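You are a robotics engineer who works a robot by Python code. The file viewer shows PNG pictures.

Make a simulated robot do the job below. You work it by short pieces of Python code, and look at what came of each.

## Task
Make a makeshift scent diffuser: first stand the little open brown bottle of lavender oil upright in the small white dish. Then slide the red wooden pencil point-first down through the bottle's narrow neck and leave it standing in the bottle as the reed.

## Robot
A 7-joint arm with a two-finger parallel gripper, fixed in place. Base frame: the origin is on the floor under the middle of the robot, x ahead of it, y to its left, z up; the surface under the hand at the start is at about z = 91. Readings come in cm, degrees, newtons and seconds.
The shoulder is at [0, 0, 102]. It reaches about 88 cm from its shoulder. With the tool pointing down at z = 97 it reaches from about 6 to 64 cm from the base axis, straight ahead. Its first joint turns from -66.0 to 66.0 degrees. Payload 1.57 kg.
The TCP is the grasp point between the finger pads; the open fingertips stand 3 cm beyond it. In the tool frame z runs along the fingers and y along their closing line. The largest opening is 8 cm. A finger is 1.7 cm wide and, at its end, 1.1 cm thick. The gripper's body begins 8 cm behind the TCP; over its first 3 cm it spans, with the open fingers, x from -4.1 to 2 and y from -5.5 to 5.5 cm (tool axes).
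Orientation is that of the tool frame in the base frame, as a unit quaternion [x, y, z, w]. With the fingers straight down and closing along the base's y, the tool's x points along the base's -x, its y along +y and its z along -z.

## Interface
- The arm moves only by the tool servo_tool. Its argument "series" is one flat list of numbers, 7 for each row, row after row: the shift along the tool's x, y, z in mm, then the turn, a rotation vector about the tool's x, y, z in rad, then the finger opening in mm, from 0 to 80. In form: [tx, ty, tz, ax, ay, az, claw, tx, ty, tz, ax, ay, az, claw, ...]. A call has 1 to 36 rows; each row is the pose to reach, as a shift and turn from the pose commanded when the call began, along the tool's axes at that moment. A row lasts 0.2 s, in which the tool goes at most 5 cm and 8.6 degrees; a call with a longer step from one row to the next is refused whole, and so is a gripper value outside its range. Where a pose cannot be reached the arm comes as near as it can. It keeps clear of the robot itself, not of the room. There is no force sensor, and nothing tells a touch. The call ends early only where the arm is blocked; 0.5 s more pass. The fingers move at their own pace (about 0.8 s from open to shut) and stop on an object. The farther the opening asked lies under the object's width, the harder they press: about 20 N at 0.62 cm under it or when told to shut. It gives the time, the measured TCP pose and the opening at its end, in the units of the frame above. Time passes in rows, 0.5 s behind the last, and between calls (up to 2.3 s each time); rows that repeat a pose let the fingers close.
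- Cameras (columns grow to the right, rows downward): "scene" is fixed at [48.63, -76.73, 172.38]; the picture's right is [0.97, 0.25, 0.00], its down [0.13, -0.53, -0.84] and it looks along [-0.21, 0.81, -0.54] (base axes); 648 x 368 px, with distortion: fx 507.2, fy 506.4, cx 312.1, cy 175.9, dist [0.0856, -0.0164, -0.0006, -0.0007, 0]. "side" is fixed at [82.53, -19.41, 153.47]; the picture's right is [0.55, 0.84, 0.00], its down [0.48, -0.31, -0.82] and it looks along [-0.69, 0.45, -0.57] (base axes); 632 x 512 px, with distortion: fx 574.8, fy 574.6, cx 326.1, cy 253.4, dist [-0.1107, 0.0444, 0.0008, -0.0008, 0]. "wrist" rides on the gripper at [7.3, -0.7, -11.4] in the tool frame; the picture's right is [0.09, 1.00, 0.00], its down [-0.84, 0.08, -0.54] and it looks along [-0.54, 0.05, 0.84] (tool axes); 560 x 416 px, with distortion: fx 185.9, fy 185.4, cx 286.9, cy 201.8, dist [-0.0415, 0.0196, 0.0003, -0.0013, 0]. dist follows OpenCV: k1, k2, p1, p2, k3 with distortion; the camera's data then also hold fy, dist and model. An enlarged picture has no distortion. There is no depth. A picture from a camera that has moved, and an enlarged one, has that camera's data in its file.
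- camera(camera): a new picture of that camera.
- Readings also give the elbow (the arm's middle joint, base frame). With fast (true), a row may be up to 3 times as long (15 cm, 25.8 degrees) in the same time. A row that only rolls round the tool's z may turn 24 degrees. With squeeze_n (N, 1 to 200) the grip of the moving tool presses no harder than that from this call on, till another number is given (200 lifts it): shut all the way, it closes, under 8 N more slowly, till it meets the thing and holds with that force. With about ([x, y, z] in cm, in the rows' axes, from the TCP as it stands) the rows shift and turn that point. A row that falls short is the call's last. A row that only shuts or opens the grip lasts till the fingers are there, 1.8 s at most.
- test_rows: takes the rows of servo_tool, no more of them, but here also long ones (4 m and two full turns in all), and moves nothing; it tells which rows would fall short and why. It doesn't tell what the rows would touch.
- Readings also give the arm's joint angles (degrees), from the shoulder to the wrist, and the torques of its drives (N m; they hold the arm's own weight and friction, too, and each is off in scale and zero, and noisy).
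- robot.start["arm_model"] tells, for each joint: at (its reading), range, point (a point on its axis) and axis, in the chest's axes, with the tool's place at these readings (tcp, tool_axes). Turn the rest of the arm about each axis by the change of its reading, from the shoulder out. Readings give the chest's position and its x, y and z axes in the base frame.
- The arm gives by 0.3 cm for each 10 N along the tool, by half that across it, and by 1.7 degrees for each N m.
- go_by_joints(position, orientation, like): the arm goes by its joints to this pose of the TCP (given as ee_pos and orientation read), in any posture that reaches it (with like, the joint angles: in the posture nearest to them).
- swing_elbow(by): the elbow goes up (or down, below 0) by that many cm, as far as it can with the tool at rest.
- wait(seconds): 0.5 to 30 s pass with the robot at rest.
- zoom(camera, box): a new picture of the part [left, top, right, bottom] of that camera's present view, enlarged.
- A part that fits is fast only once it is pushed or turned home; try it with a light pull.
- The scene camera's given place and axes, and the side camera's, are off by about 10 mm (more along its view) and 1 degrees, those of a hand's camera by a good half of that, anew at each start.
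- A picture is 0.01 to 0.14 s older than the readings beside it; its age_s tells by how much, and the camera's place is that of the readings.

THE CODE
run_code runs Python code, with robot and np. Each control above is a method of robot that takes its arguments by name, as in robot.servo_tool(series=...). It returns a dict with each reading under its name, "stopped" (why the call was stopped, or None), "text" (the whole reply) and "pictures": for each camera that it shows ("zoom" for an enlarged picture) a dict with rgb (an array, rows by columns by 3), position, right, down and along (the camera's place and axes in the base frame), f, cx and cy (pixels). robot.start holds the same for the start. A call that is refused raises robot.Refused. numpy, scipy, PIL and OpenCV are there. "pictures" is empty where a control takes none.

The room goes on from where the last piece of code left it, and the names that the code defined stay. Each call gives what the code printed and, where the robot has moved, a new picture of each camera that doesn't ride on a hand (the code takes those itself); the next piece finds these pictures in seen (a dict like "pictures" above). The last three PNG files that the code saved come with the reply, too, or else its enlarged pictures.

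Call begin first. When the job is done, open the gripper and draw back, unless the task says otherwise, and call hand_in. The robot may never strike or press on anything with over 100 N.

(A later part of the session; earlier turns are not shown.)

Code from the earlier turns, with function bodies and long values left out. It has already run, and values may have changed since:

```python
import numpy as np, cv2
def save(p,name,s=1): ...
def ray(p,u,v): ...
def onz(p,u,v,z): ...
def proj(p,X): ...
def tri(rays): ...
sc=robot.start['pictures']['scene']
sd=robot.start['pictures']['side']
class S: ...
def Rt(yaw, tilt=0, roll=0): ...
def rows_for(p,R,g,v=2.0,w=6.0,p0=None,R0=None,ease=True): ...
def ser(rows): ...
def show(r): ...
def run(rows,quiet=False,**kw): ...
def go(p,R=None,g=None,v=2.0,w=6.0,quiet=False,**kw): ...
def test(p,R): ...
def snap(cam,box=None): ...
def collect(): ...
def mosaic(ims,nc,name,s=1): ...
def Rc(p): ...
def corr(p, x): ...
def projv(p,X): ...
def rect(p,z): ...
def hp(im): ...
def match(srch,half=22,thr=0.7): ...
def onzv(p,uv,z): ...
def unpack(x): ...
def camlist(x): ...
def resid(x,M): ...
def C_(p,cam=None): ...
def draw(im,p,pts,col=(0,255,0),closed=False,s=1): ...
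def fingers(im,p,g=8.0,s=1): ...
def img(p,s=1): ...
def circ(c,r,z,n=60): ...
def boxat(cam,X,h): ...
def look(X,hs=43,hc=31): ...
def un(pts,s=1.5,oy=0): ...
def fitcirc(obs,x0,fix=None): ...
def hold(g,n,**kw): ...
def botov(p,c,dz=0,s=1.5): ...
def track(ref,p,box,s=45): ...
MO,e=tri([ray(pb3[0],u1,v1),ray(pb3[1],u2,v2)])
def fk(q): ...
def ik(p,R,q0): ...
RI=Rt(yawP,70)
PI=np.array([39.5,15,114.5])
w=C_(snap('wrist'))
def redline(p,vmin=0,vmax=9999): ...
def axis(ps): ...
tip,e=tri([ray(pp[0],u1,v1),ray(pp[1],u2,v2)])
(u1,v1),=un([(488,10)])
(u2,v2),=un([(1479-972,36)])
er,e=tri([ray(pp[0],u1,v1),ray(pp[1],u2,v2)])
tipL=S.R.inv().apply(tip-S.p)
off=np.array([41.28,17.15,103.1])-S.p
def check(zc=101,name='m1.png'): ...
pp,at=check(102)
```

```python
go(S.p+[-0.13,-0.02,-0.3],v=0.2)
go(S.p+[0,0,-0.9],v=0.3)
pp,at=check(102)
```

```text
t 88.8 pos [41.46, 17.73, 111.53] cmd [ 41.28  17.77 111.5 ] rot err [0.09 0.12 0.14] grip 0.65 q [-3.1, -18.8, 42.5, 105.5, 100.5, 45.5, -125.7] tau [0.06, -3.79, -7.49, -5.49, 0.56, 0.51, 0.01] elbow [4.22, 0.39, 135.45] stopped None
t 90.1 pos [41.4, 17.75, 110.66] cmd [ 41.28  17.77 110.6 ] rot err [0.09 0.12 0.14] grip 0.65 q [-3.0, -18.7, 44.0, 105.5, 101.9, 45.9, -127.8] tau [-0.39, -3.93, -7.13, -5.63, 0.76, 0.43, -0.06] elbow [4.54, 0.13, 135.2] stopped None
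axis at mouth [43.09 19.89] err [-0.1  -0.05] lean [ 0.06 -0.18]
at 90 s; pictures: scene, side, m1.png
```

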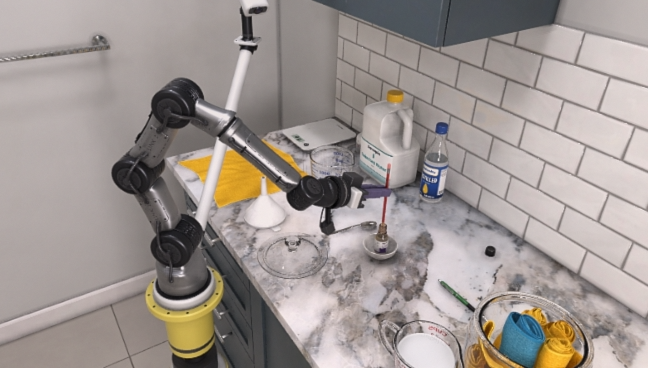

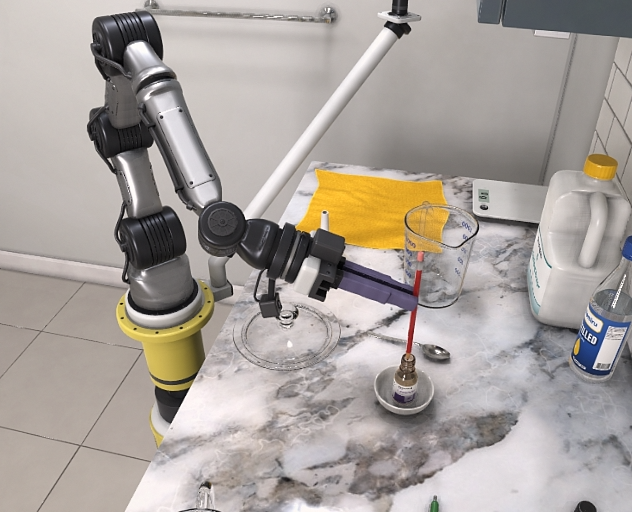

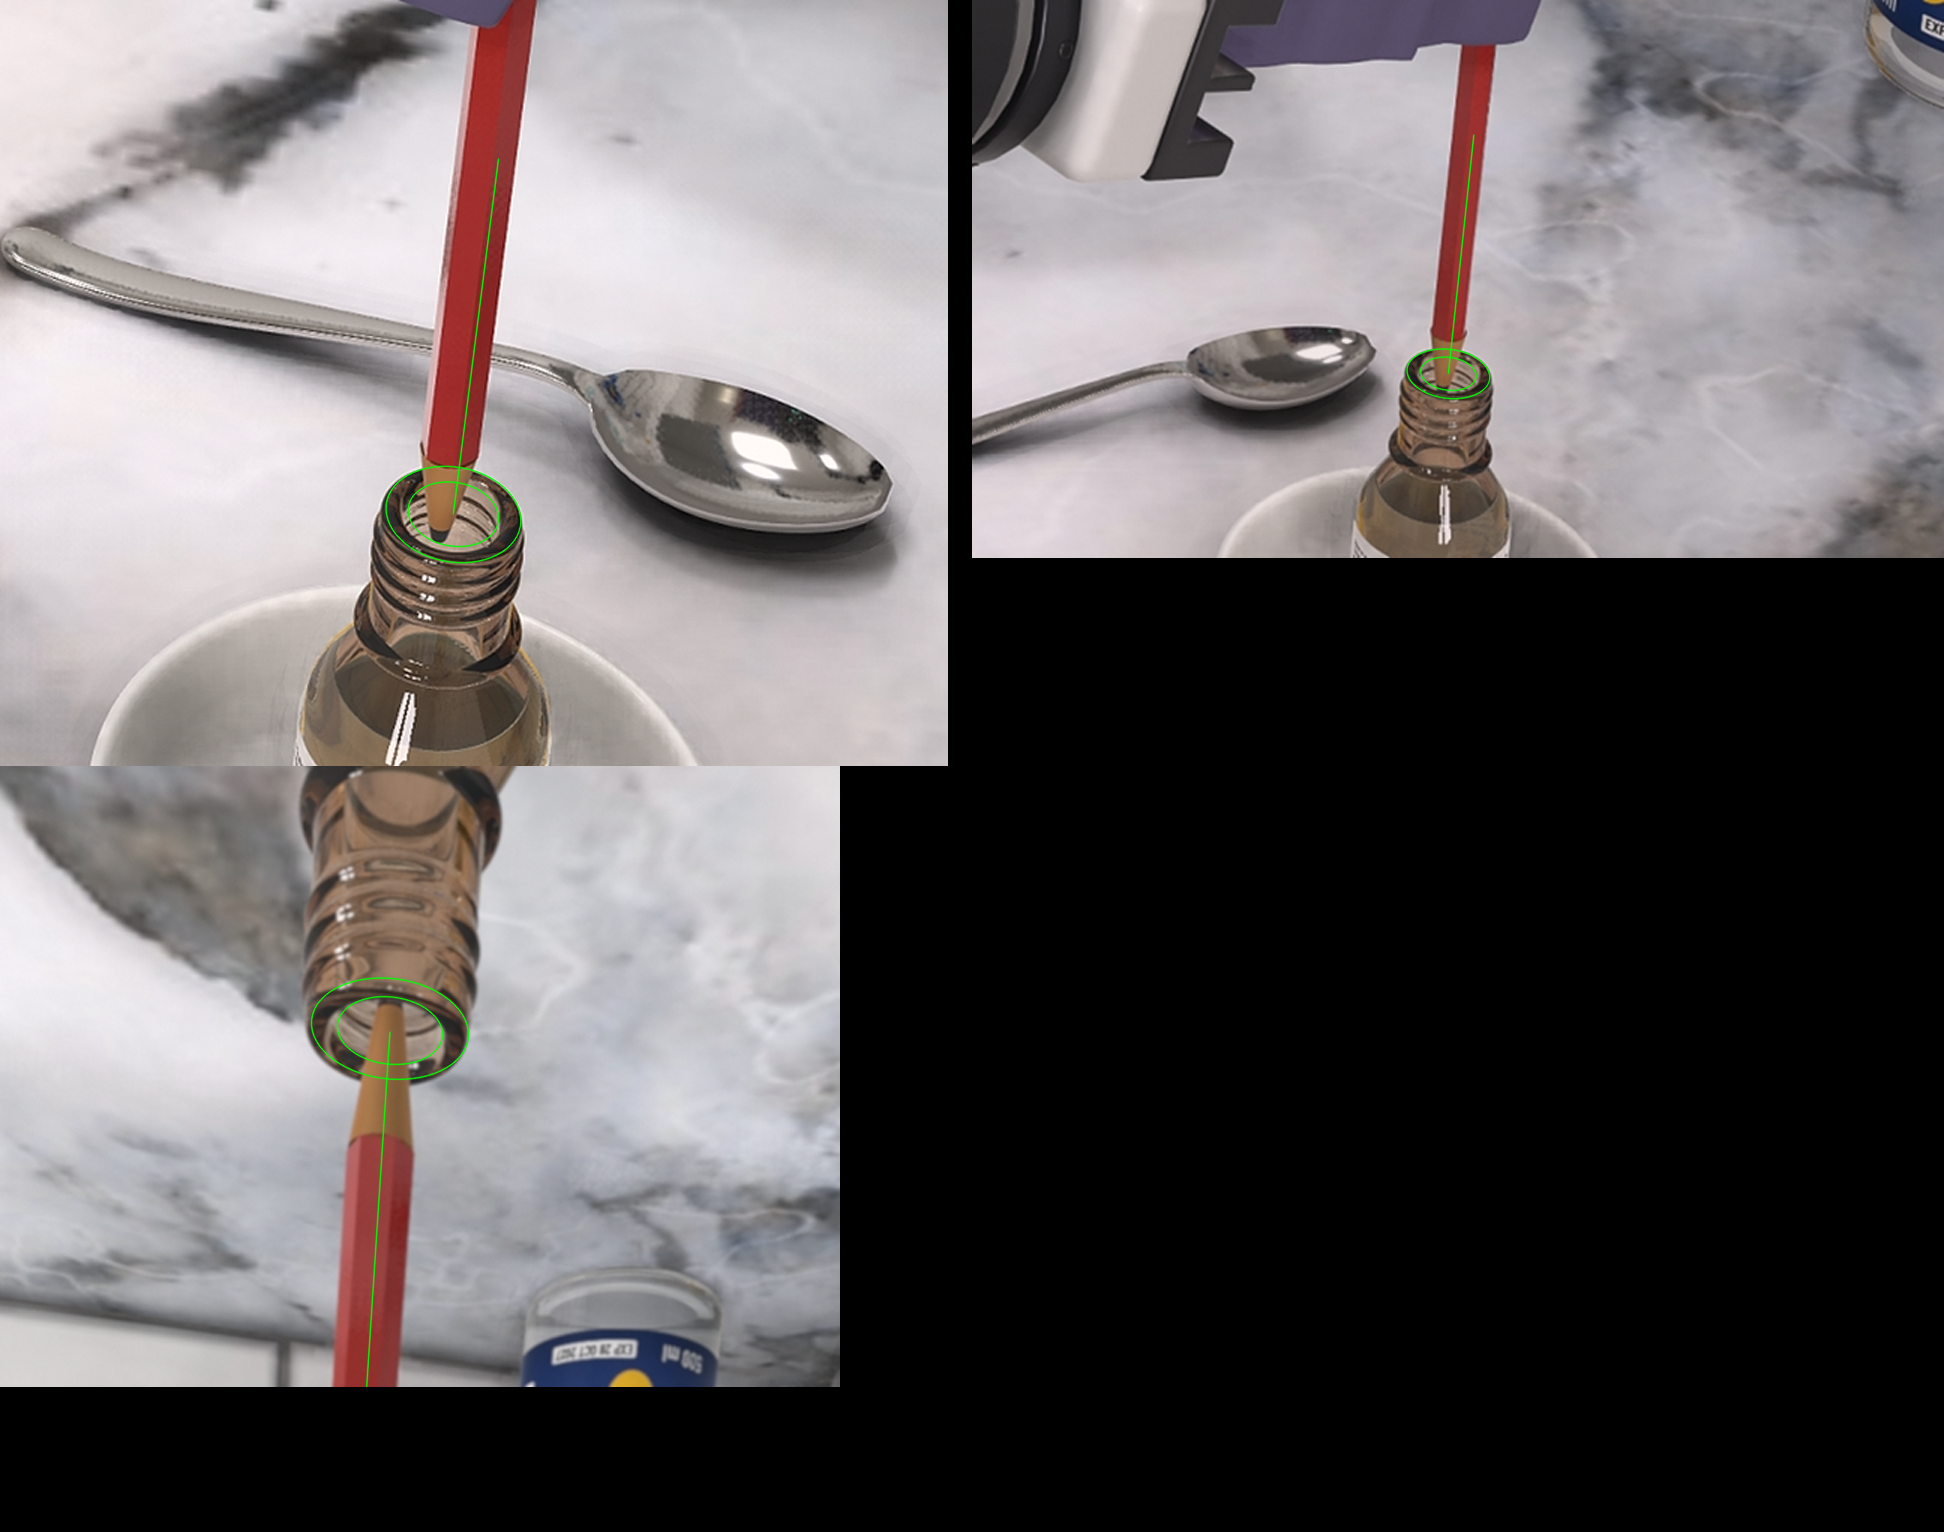

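```python
refb=pp[0]
def bott(p): return track(refb,p,(205,400,355,480),s=25)
go(S.p+[0.06,0.07,-0.5],v=0.2)
pp,at=check(102); print('bottle shift px',bott(pp[0]))
for i in range(2):
    e=at(MO[2])-MO[:2]
    if np.linalg.norm(e)>0.17 or np.abs(bott(pp[0])[:2]).max()>2: break
    go(S.p+[*(-0.4*e),-0.9],v=0.3)
    pp,at=check(102); print('bottle shift px',bott(pp[0]))
print('tip z',(S.p+off)[2])
```

```text
t 91.0 pos [41.32, 17.92, 110.01] cmd [ 41.34  17.84 110.1 ] rot err [0.09 0.12 0.14] grip 0.65 q [-3.2, -18.6, 45.0, 105.3, 102.9, 45.9, -129.1] tau [-0.13, -3.59, -7.36, -5.77, 0.66, 0.54, -0.04] elbow [5.08, 0.25, 134.57] stopped None
axis at mouth [43.13 20.03] err [-0.06  0.09] lean [ 0.09 -0.2 ]
bottle shift px [0. 0. 1.]
t 92.2 pos [41.26, 17.82, 109.2] cmd [ 41.36  17.8  109.2 ] rot err [0.09 0.12 0.14] grip 0.65 q [-3.2, -18.6, 46.5, 105.3, 104.3, 46.3, -131.1] tau [-0.09, -3.62, -7.61, -5.48, 0.64, 0.55, -0.01] elbow [5.21, 0.17, 134.59] stopped None
axis at mouth [43.06 20.02] err [-0.13  0.08] lean [ 0.09 -0.22]
bottle shift px [0. 0. 1.]
t 93.4 pos [41.46, 17.73, 108.27] cmd [ 41.41  17.77 108.3 ] rot err [0.09 0.12 0.14] grip 0.65 q [-3.0, -18.3, 47.8, 104.9, 105.4, 46.7, -132.8] tau [0.06, -3.7, -7.39, -5.69, 0.68, 0.58, -0.05] elbow [5.63, 0.58, 134.11] stopped None
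axis at mouth [43.2  19.97] err [0.01 0.03] lean [ 0.04 -0.23]
bottle shift px [0.   0.01 0.98]
tip z 96.89999999999999
at 93 s; pictures: scene, side, m1.png
```

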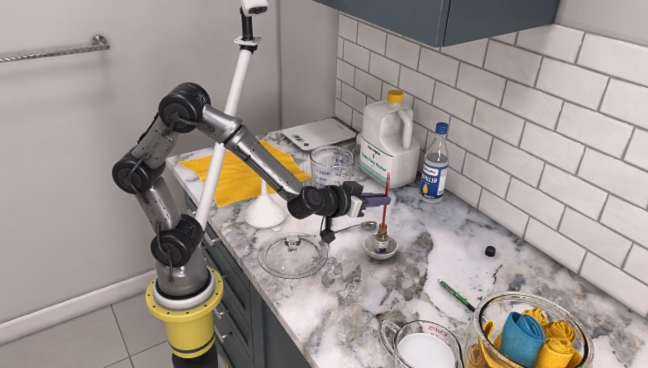

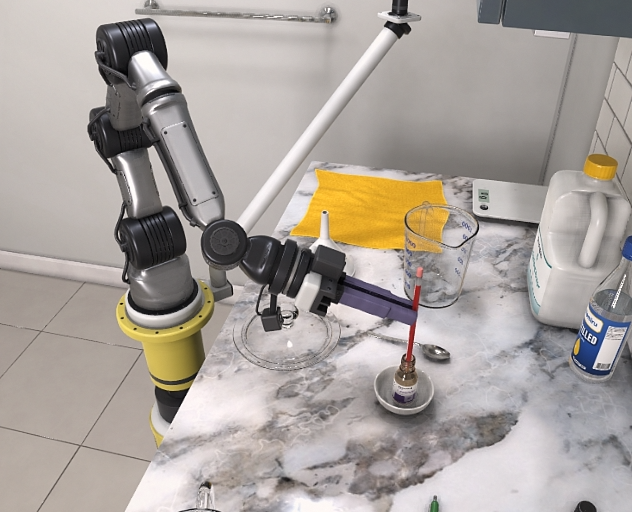

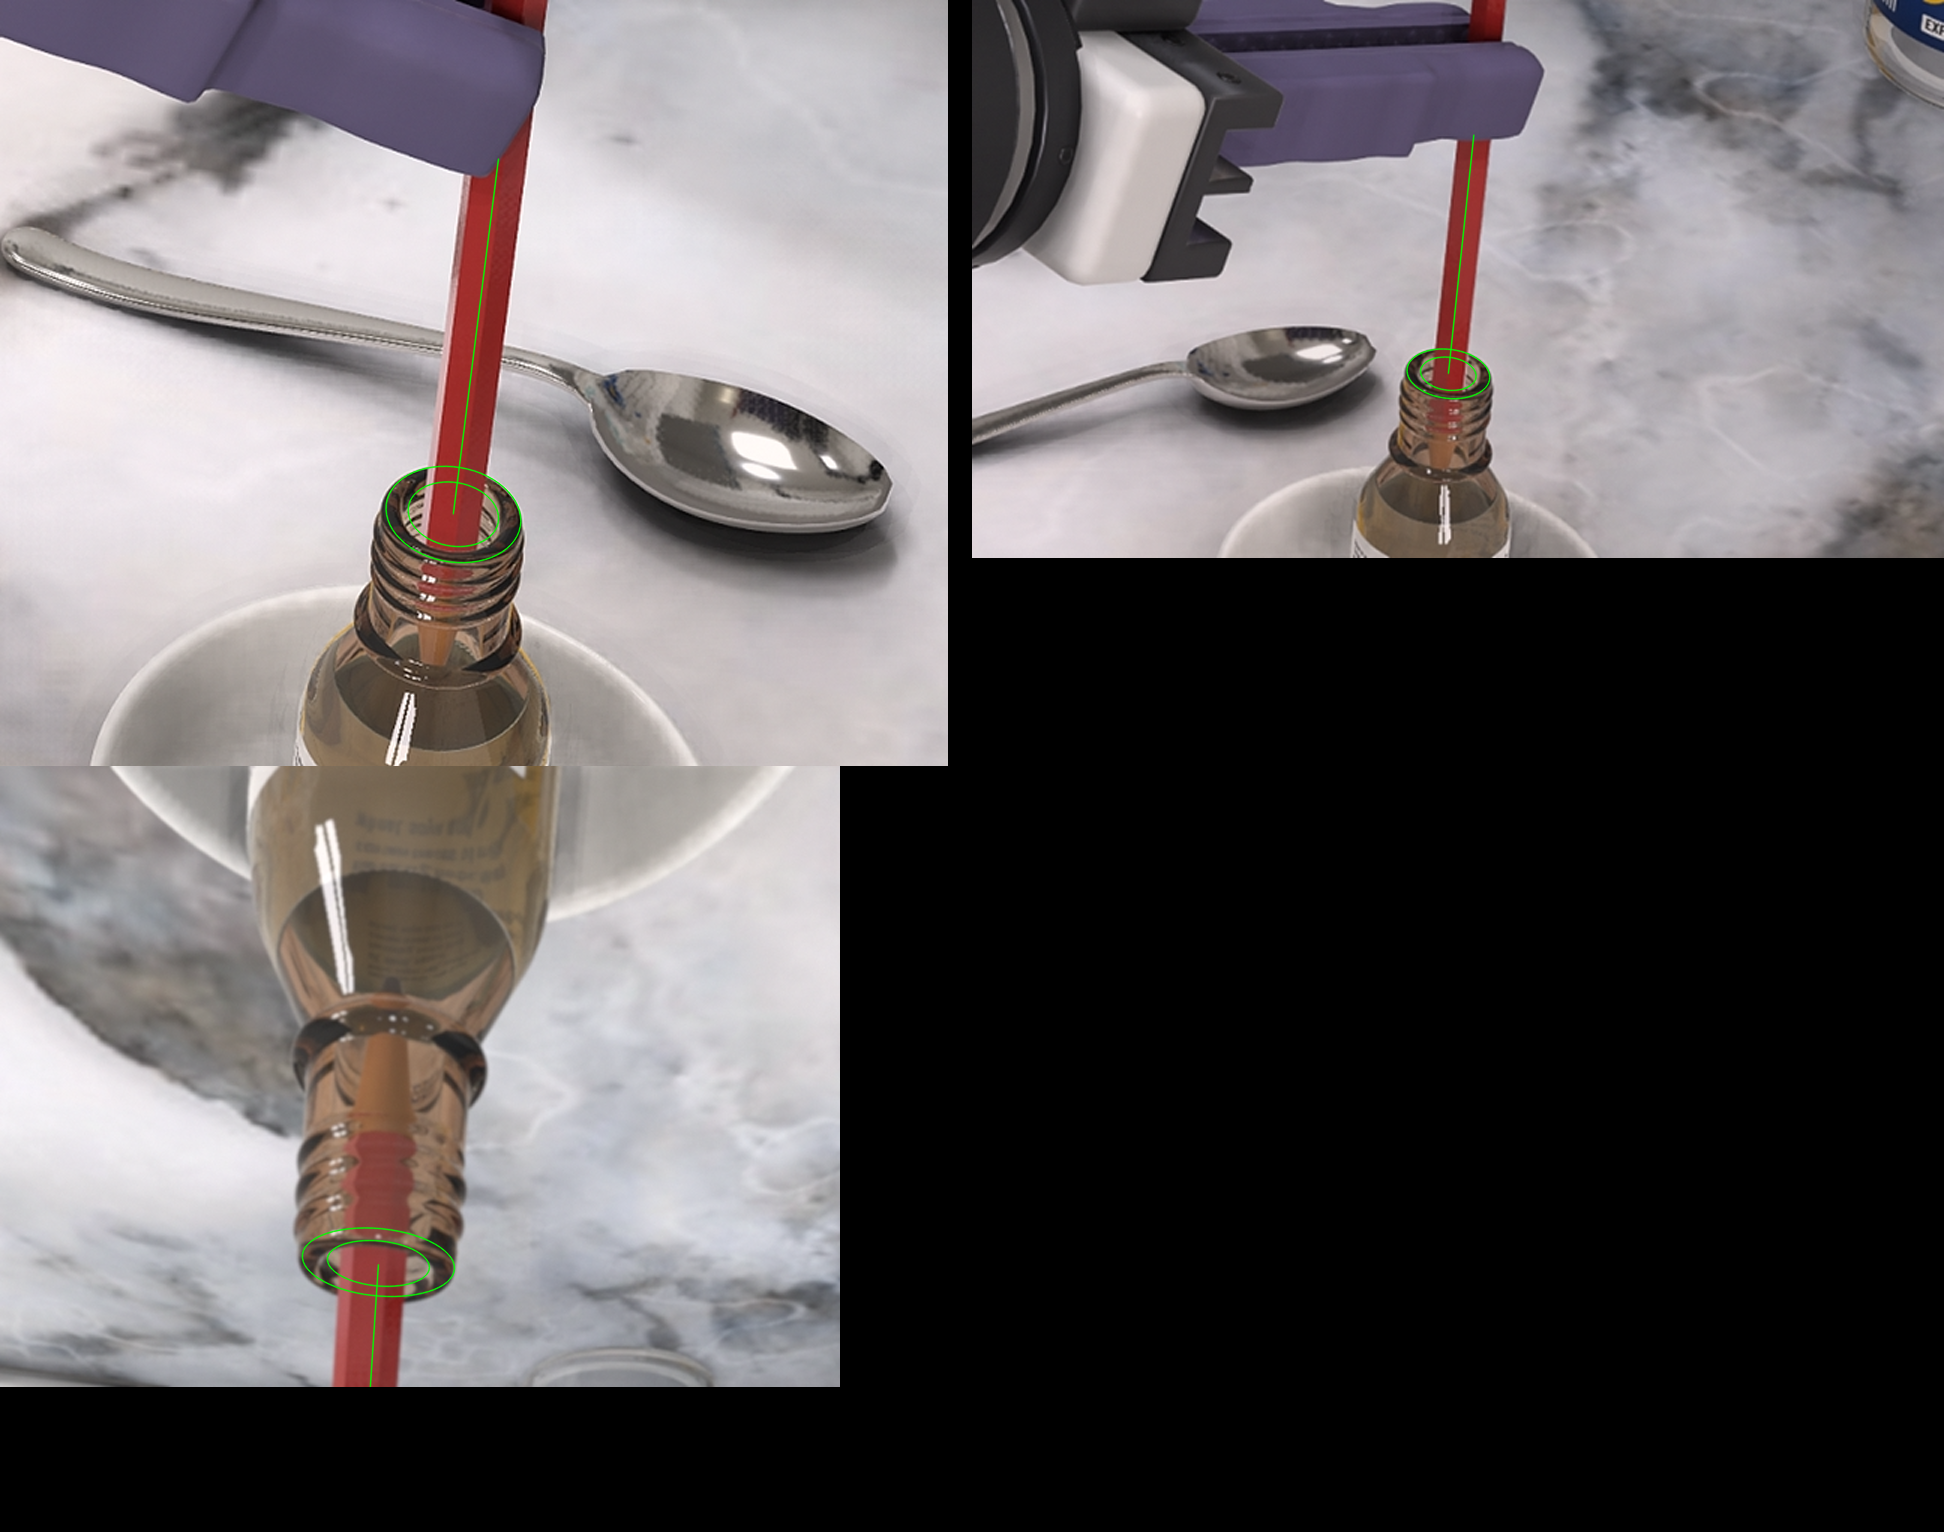

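```python
for i in range(4):
    e=at(MO[2])-MO[:2]
    if np.linalg.norm(e)>0.2 or np.abs(bott(pp[0])[:2]).max()>2: break
    go(S.p+[*(-0.3*e),-1.05],v=0.3)
    pp,at=check(102); print('bottle shift px',bott(pp[0]))
print('tip z',(S.p+off)[2])
w=C_(snap('wrist',[150,0,430,300])); save(w,'w.png',2)
```

```text
t 94.9 pos [41.59, 17.75, 107.33] cmd [ 41.41  17.76 107.25] rot err [0.09 0.12 0.14] grip 0.65 q [-3.1, -16.5, 47.2, 106.2, 107.6, 47.4, -136.1] tau [-0.06, -3.79, -7.27, -5.29, 0.62, 0.55, -0.04] elbow [6.98, 0.51, 134.27] stopped None
axis at mouth [43.25 19.96] err [0.06 0.02] lean [-0.03 -0.17]
bottle shift px [ 0.   -0.    0.94]
t 96.3 pos [41.33, 17.77, 106.21] cmd [ 41.39  17.76 106.2 ] rot err [ 0.21 -0.03 -0.15] grip 0.65 q [-3.0, -16.3, 49.0, 106.1, 109.2, 48.0, -138.4] tau [0.11, -4.24, -7.41, -4.75, 0.55, 0.61, -0.02] elbow [7.2, 0.35, 133.7] stopped None
axis at mouth [43.18 19.97] err [-0.    0.03] lean [ 0.04 -0.16]
bottle shift px [ 0.01 -0.02  0.93]
t 98.0 pos [41.36, 17.71, 105.12] cmd [ 41.39  17.75 105.15] rot err [0.09 0.12 0.14] grip 0.65 q [-3.0, -16.0, 50.8, 105.8, 110.6, 48.6, -140.6] tau [0.11, -4.25, -7.86, -4.57, 0.45, 0.67, 0.04] elbow [7.8, 0.34, 133.27] stopped None
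axis at mouth [43.17 19.96] err [-0.02  0.02] lean [ 0.03 -0.15]
bottle shift px [ 0.01 -0.05  0.9 ]
t 99.5 pos [41.55, 17.69, 104.09] cmd [ 41.4   17.74 104.1 ] rot err [0.13 0.04 0.11] grip 0.65 q [-2.9, -15.5, 52.4, 105.3, 111.8, 49.3, -142.6] tau [0.14, -3.88, -7.52, -4.99, 0.42, 0.68, 0.0] elbow [8.47, 0.37, 133.02] stopped None
axis at mouth [43.19 19.89] err [ 0.   -0.05] lean [-0.04 -0.1 ]
bottle shift px [ 0.01 -0.08  0.85]
tip z 92.7
at 100 s; pictures: scene, side, m1.png, w.png
```

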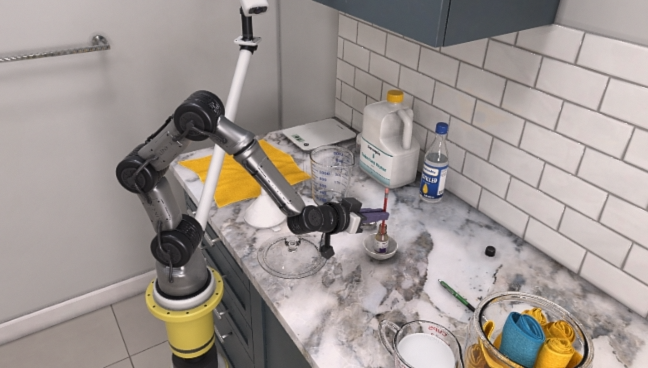

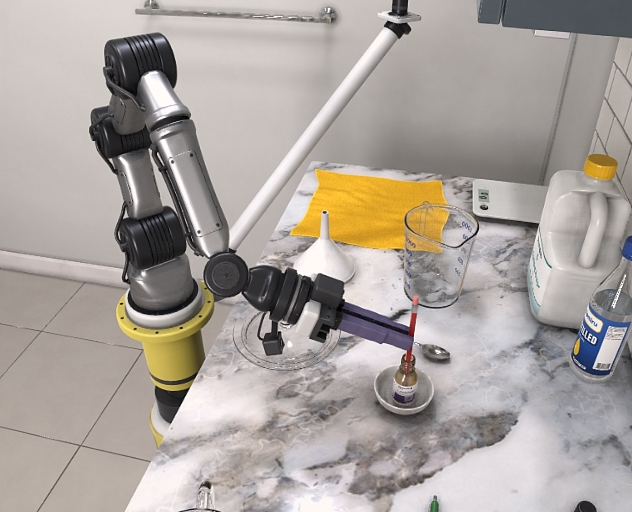

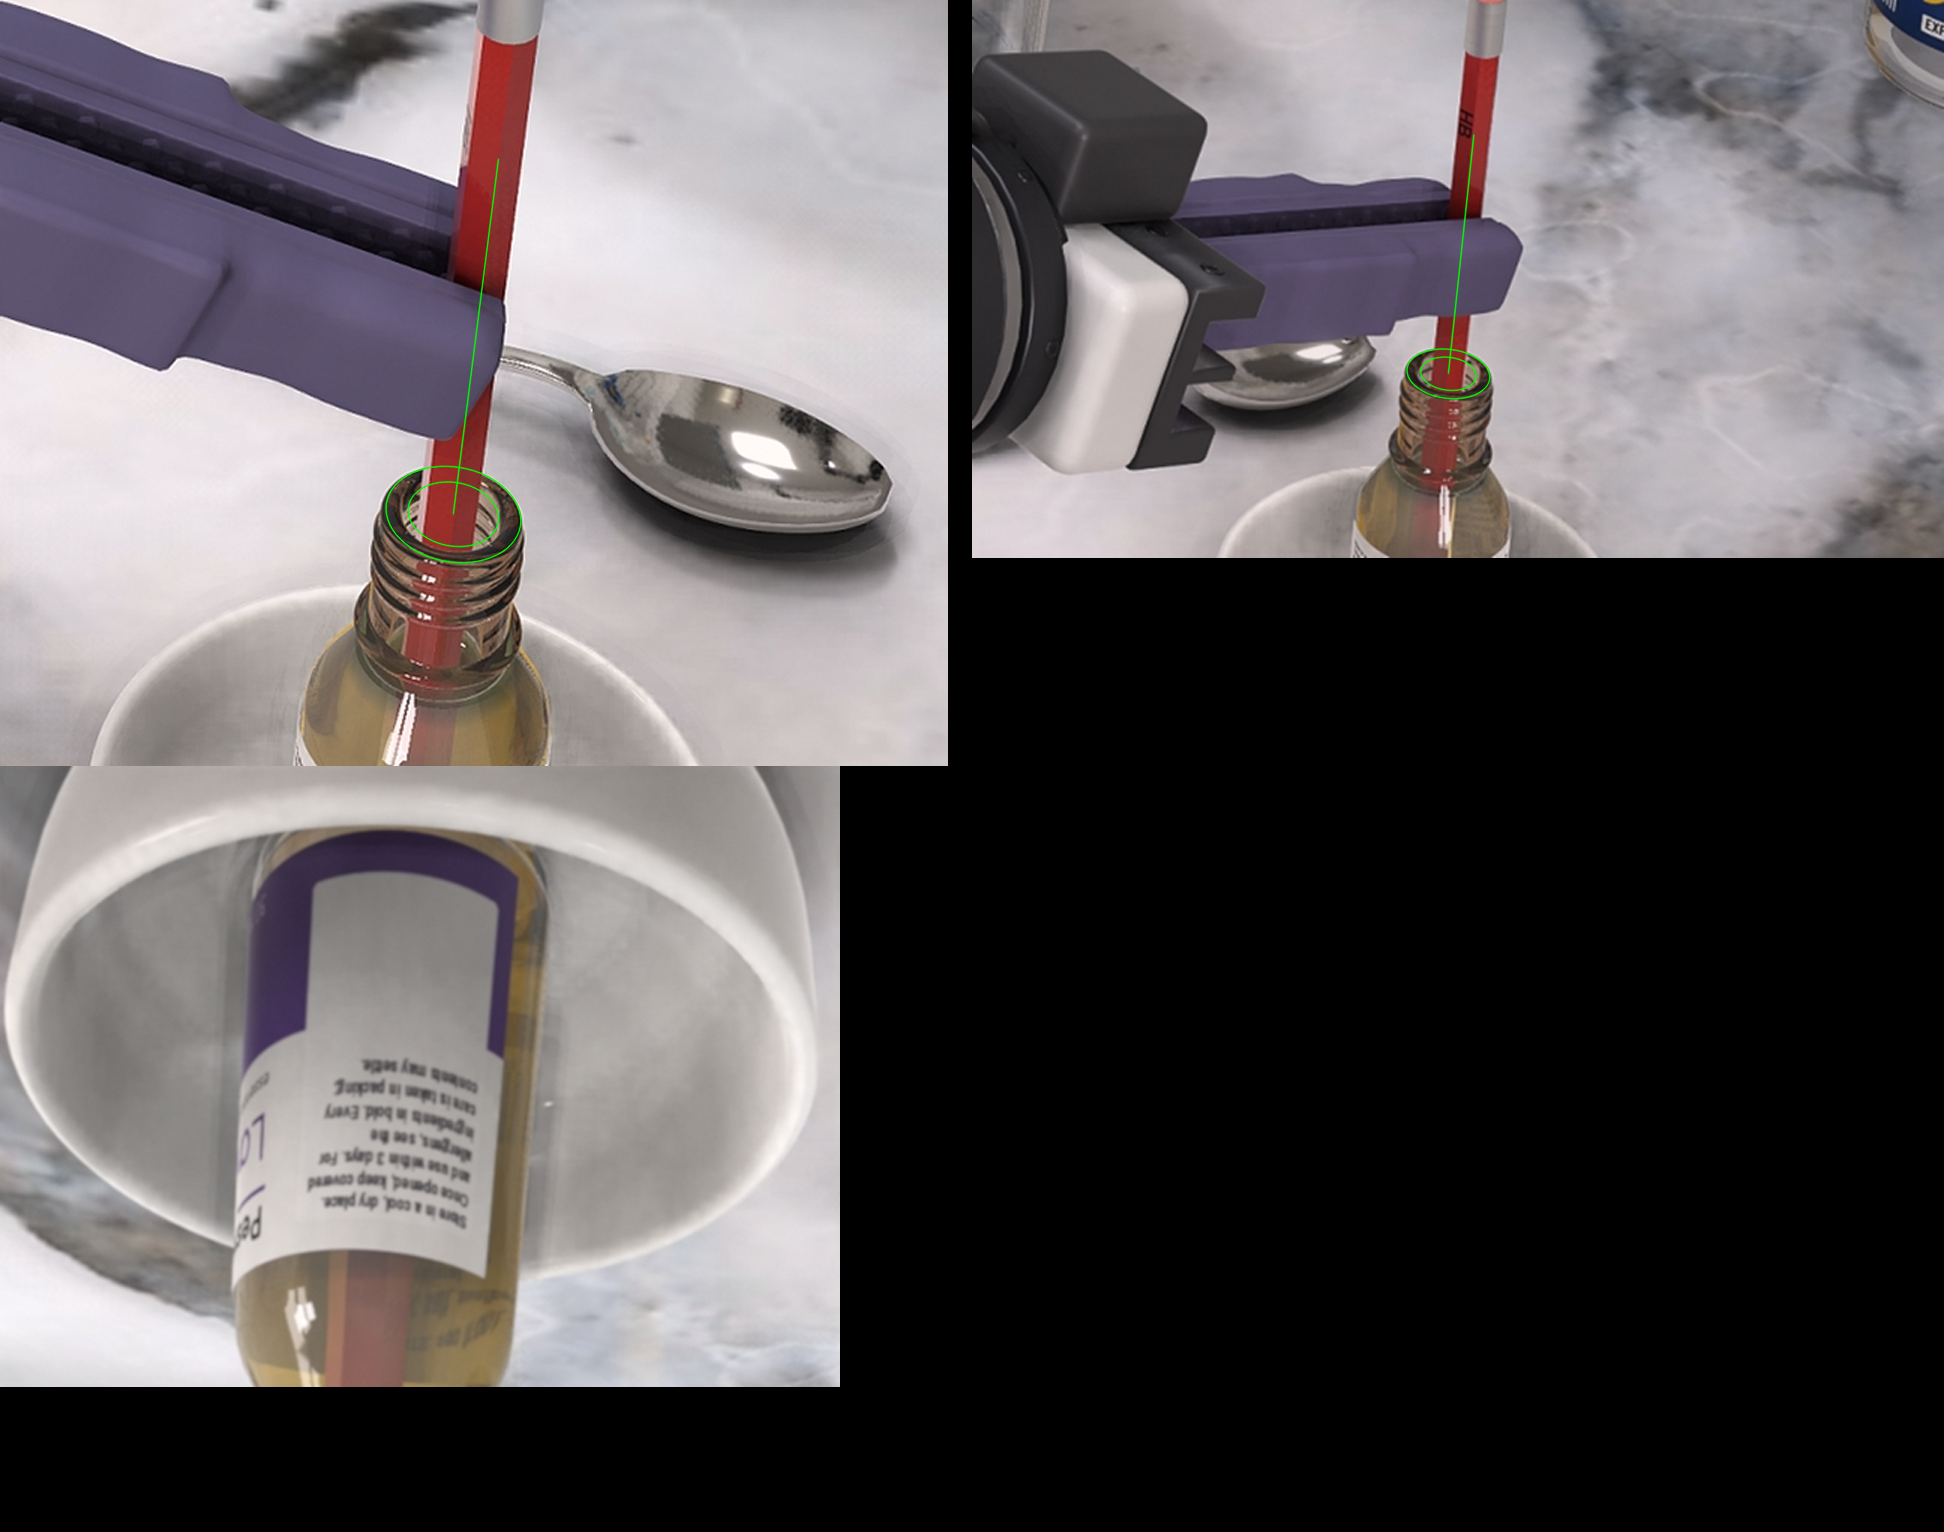

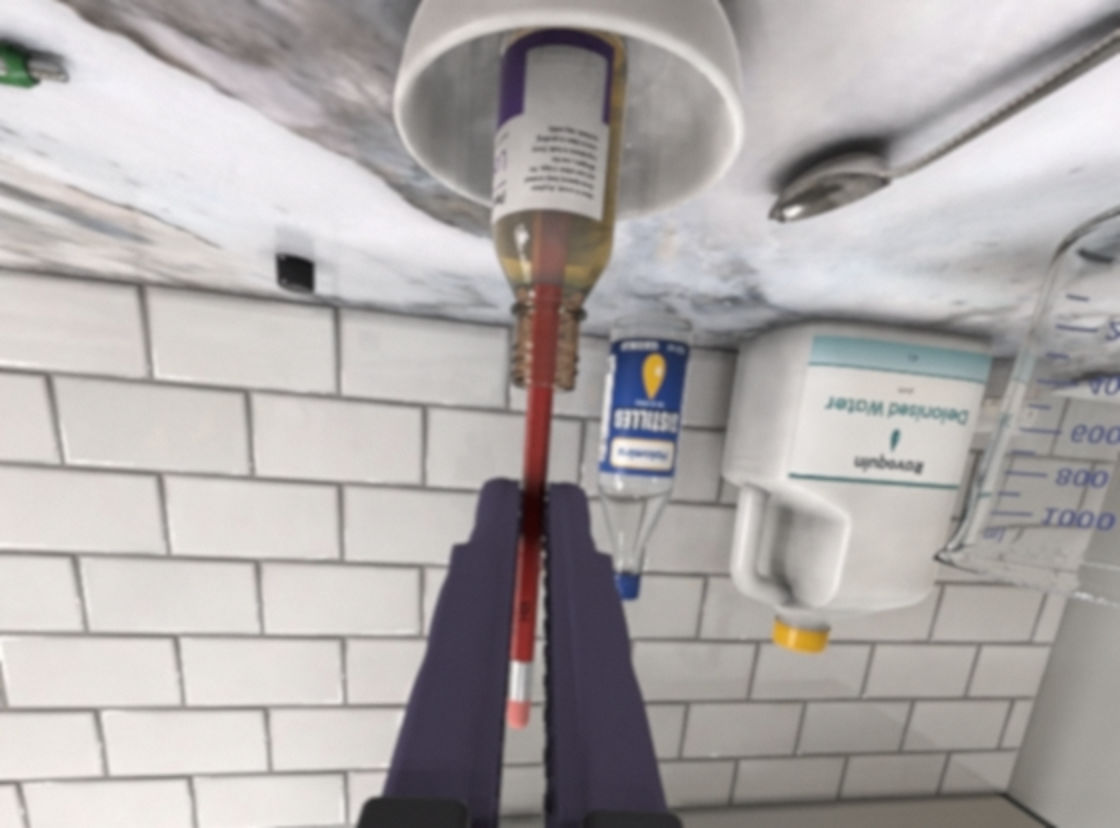

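```python
for i in range(5):
    r=go(S.p+[-0.01,0.02,-0.14],v=0.2)
    t=r['joint torques']; print('tip z',(S.p+off)[2],t[1]+t[2]+t[3])
    if t[1]+t[2]+t[3]>-15.0: break
pp,at=check(102); print(bott(pp[0]))
```

```text
t 100.0 pos [41.52, 17.57, 103.98] cmd [ 41.39  17.76 103.96] rot err [-0.02  0.14  0.04] grip 0.65 q [-2.9, -15.5, 52.6, 105.2, 112.0, 49.3, -142.8] tau [-0.18, -3.95, -7.46, -5.09, 0.6, 0.68, -0.08] elbow [8.68, 0.09, 132.83] stopped None
tip z 92.56 -16.5
t 100.6 pos [41.47, 17.63, 103.81] cmd [ 41.38  17.78 103.82] rot err [ 0.08  0.08 -0.07] grip 0.65 q [-3.0, -15.4, 52.8, 105.2, 112.3, 49.4, -143.1] tau [0.14, -3.95, -7.34, -4.89, 0.46, 0.68, -0.06] elbow [8.54, 0.39, 132.79] stopped None
tip z 92.42 -16.18
t 101.2 pos [41.47, 17.77, 103.67] cmd [ 41.37  17.8  103.68] rot err [ 0.08  0.08 -0.07] grip 0.65 q [-3.2, -15.4, 53.2, 105.1, 112.7, 49.3, -143.5] tau [-0.14, -4.28, -7.49, -4.91, 0.54, 0.68, -0.05] elbow [8.36, 0.54, 132.69] stopped None
tip z 92.28 -16.68
t 102.1 pos [41.42, 17.87, 103.62] cmd [ 41.36  17.82 103.54] rot err [ 0.04  0.17 -0.05] grip 0.65 q [-3.2, -15.5, 53.4, 105.2, 112.8, 49.4, -143.7] tau [-0.15, -3.79, -7.64, -5.13, 0.49, 0.64, 0.03] elbow [8.54, 0.57, 132.47] stopped None
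tip z 92.14 -16.56
t 102.8 pos [41.44, 17.74, 103.46] cmd [ 41.35  17.84 103.4 ] rot err [0.09 0.12 0.14] grip 0.65 q [-3.2, -15.4, 53.6, 105.1, 113.0, 49.5, -144.1] tau [-0.07, -3.92, -7.57, -4.95, 0.58, 0.66, -0.06] elbow [8.81, 0.51, 132.42] stopped None
tip z 92.0 -16.44
axis at mouth [43.1 20. ] err [-0.09  0.06] lean [ 0.07 -0.14]
[ 0.   -0.11  0.8 ]
at 103 s; pictures: scene, side, m1.png
```

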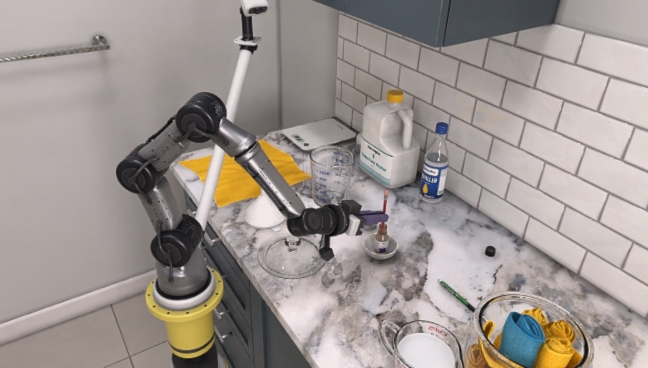

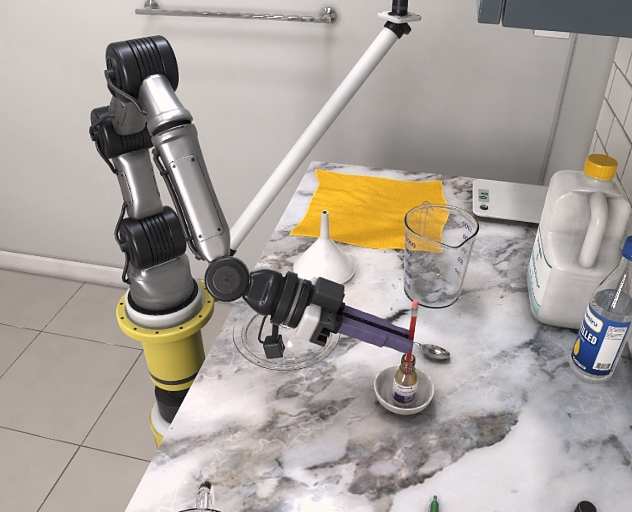

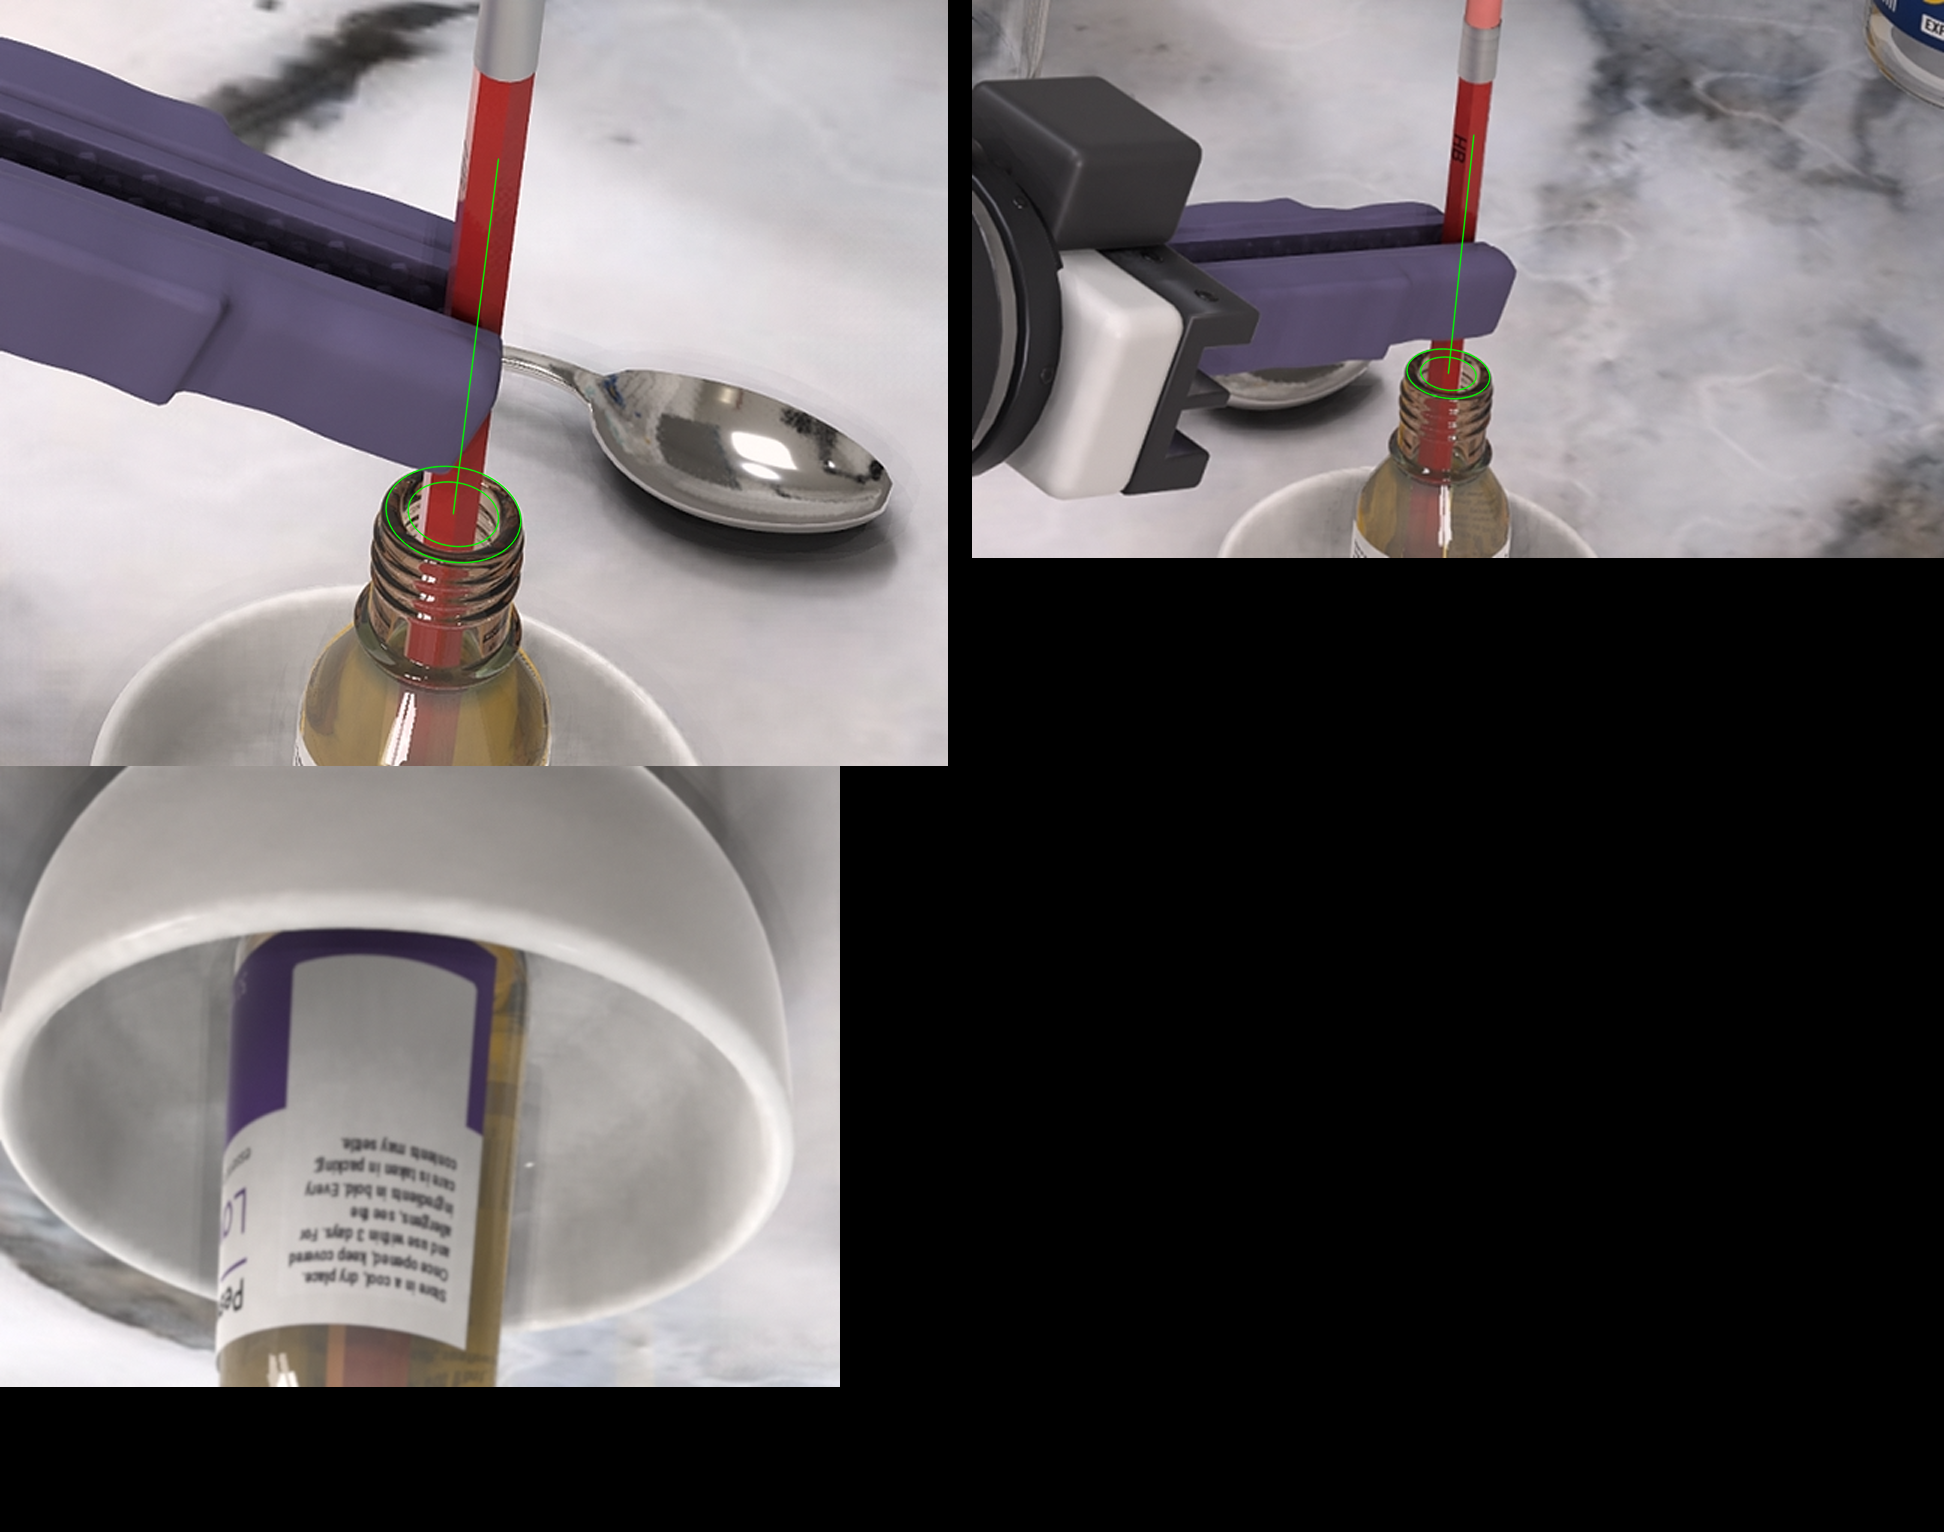

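```python
hold(11,3); hold(20,3); hold(40,3)
robot.wait(seconds=1.5)
pp=look([MO[0],MO[1],101],70,45); w=C_(snap('wrist',[150,0,430,300]))
mosaic([*pp,w],3,'m1.png')
```

```text
t 104.2 pos [41.44, 17.74, 103.45] cmd [ 41.35  17.84 103.4 ] rot err [0.09 0.12 0.14] grip 1.04 q [-3.2, -15.4, 53.6, 105.1, 113.0, 49.5, -144.1] tau [-0.08, -4.1, -7.7, -4.73, 0.51, 0.63, 0.0] elbow [8.81, 0.51, 132.42] stopped None
t 105.2 pos [41.44, 17.74, 103.46] cmd [ 41.35  17.84 103.4 ] rot err [0.09 0.12 0.14] grip 1.97 q [-3.2, -15.4, 53.6, 105.1, 113.0, 49.5, -144.1] tau [-0.12, -4.23, -7.5, -4.67, 0.51, 0.62, 0.0] elbow [8.81, 0.51, 132.42] stopped None
t 106.2 pos [41.44, 17.74, 103.46] cmd [ 41.35  17.84 103.4 ] rot err [0.09 0.12 0.14] grip 3.95 q [-3.2, -15.4, 53.6, 105.1, 113.0, 49.5, -144.1] tau [-0.13, -4.18, -7.51, -4.74, 0.5, 0.64, -0.01] elbow [8.81, 0.51, 132.42] stopped None
at 108 s; pictures: scene, side, m1.png
```

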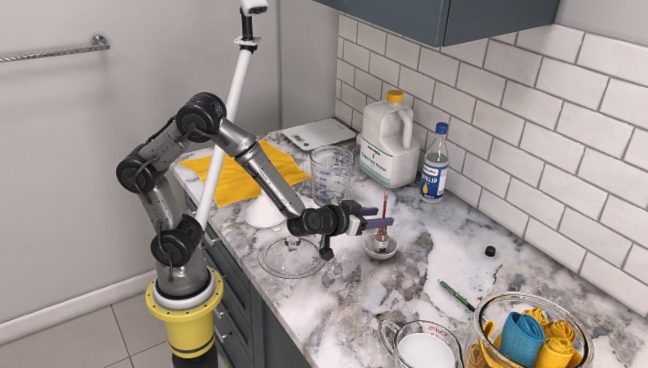

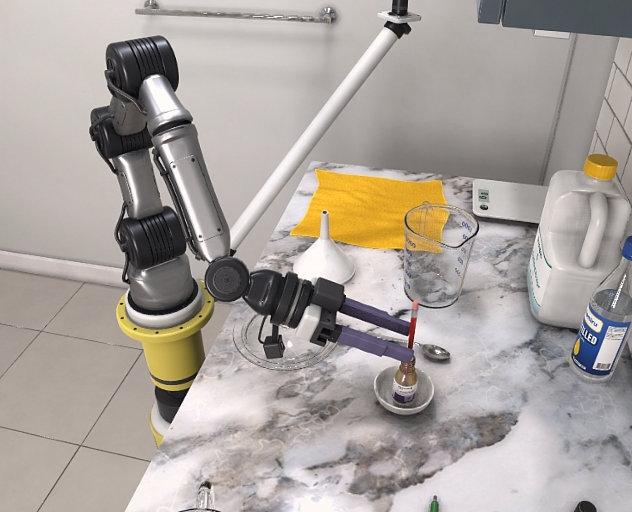

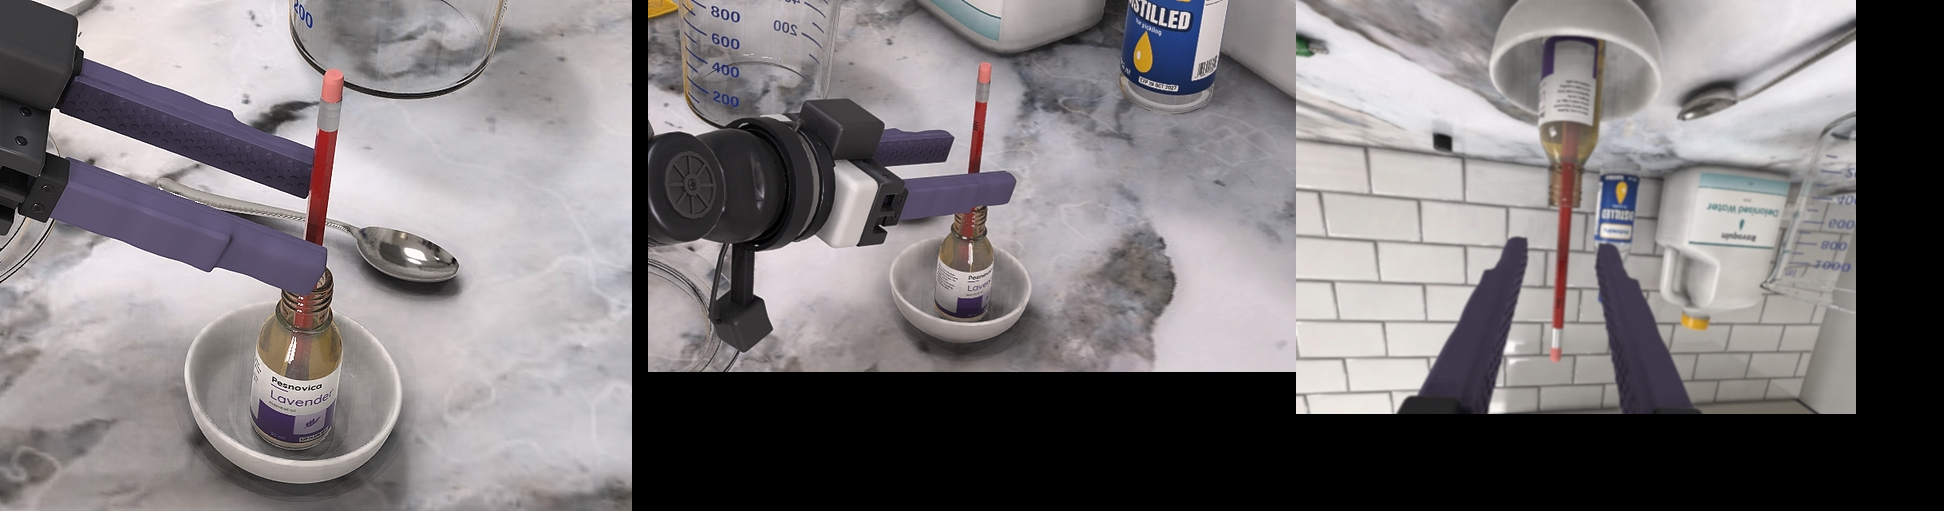

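```python
p1=S.p+S.R.apply([0,0,-4])+[0,0,0.5]; test(p1,S.R)
go(p1,v=0.8)
p2=np.array([36,8,116.]); R2=Rt(45,45); print(robot.test_rows(series=ser(rows_for(p2,R2,70,v=1.5,w=4)))['text'])
go(p2,R2,g=70,v=1.5,w=4)
hold(80,2)
pa=look([MO[0],MO[1],100],62,42)
robot.wait(seconds=5)
pf=look([MO[0],MO[1],100],62,42)
at=axis(pf); print('axis at mouth',at(MO[2]),'lean',np.degrees((at(105)-at(100))/5))
mosaic([*pa,*pf],2,'m1.png',1.5)
L=[]
for cam,old in(('side',sd),('scene',sc)): L+=[old,snap(cam)]
mosaic(L,2,'m2.png',1.4)
```

```text
every row is in reach
t 109.8 pos [38.99, 14.94, 105.27] cmd [ 39.    14.91 105.27] rot err [0.09 0.12 0.14] grip 3.95 q [2.8, -19.9, 51.0, 110.2, 105.8, 52.3, -140.0] tau [0.08, -3.73, -7.4, -4.44, 0.52, 0.58, 0.05] elbow [5.51, -0.25, 133.48] stopped None
every row is in reach
t 112.8 pos [36.09, 8.0, 115.96] cmd [ 36.   8. 116.] rot err [-0.12 -0.01  0.16] grip 6.93 q [6.9, -17.9, 16.6, 109.6, 46.2, 50.4, -75.7] tau [-0.3, -2.29, -5.53, -6.09, 0.6, -0.14, 0.02] elbow [-3.25, -0.13, 138.25] stopped None
t 113.6 pos [36.09, 8.01, 115.96] cmd [ 36.   8. 116.] rot err [-0.12 -0.01  0.16] grip 7.93 q [6.9, -17.9, 16.6, 109.6, 46.2, 50.4, -75.7] tau [-0.08, -2.57, -5.56, -6.06, 0.63, -0.1, -0.04] elbow [-3.25, -0.13, 138.25] stopped None
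axis at mouth [43.09 20.04] lean [ 0.18 -0.23]
at 119 s; pictures: scene, side, m1.png, m2.png
```

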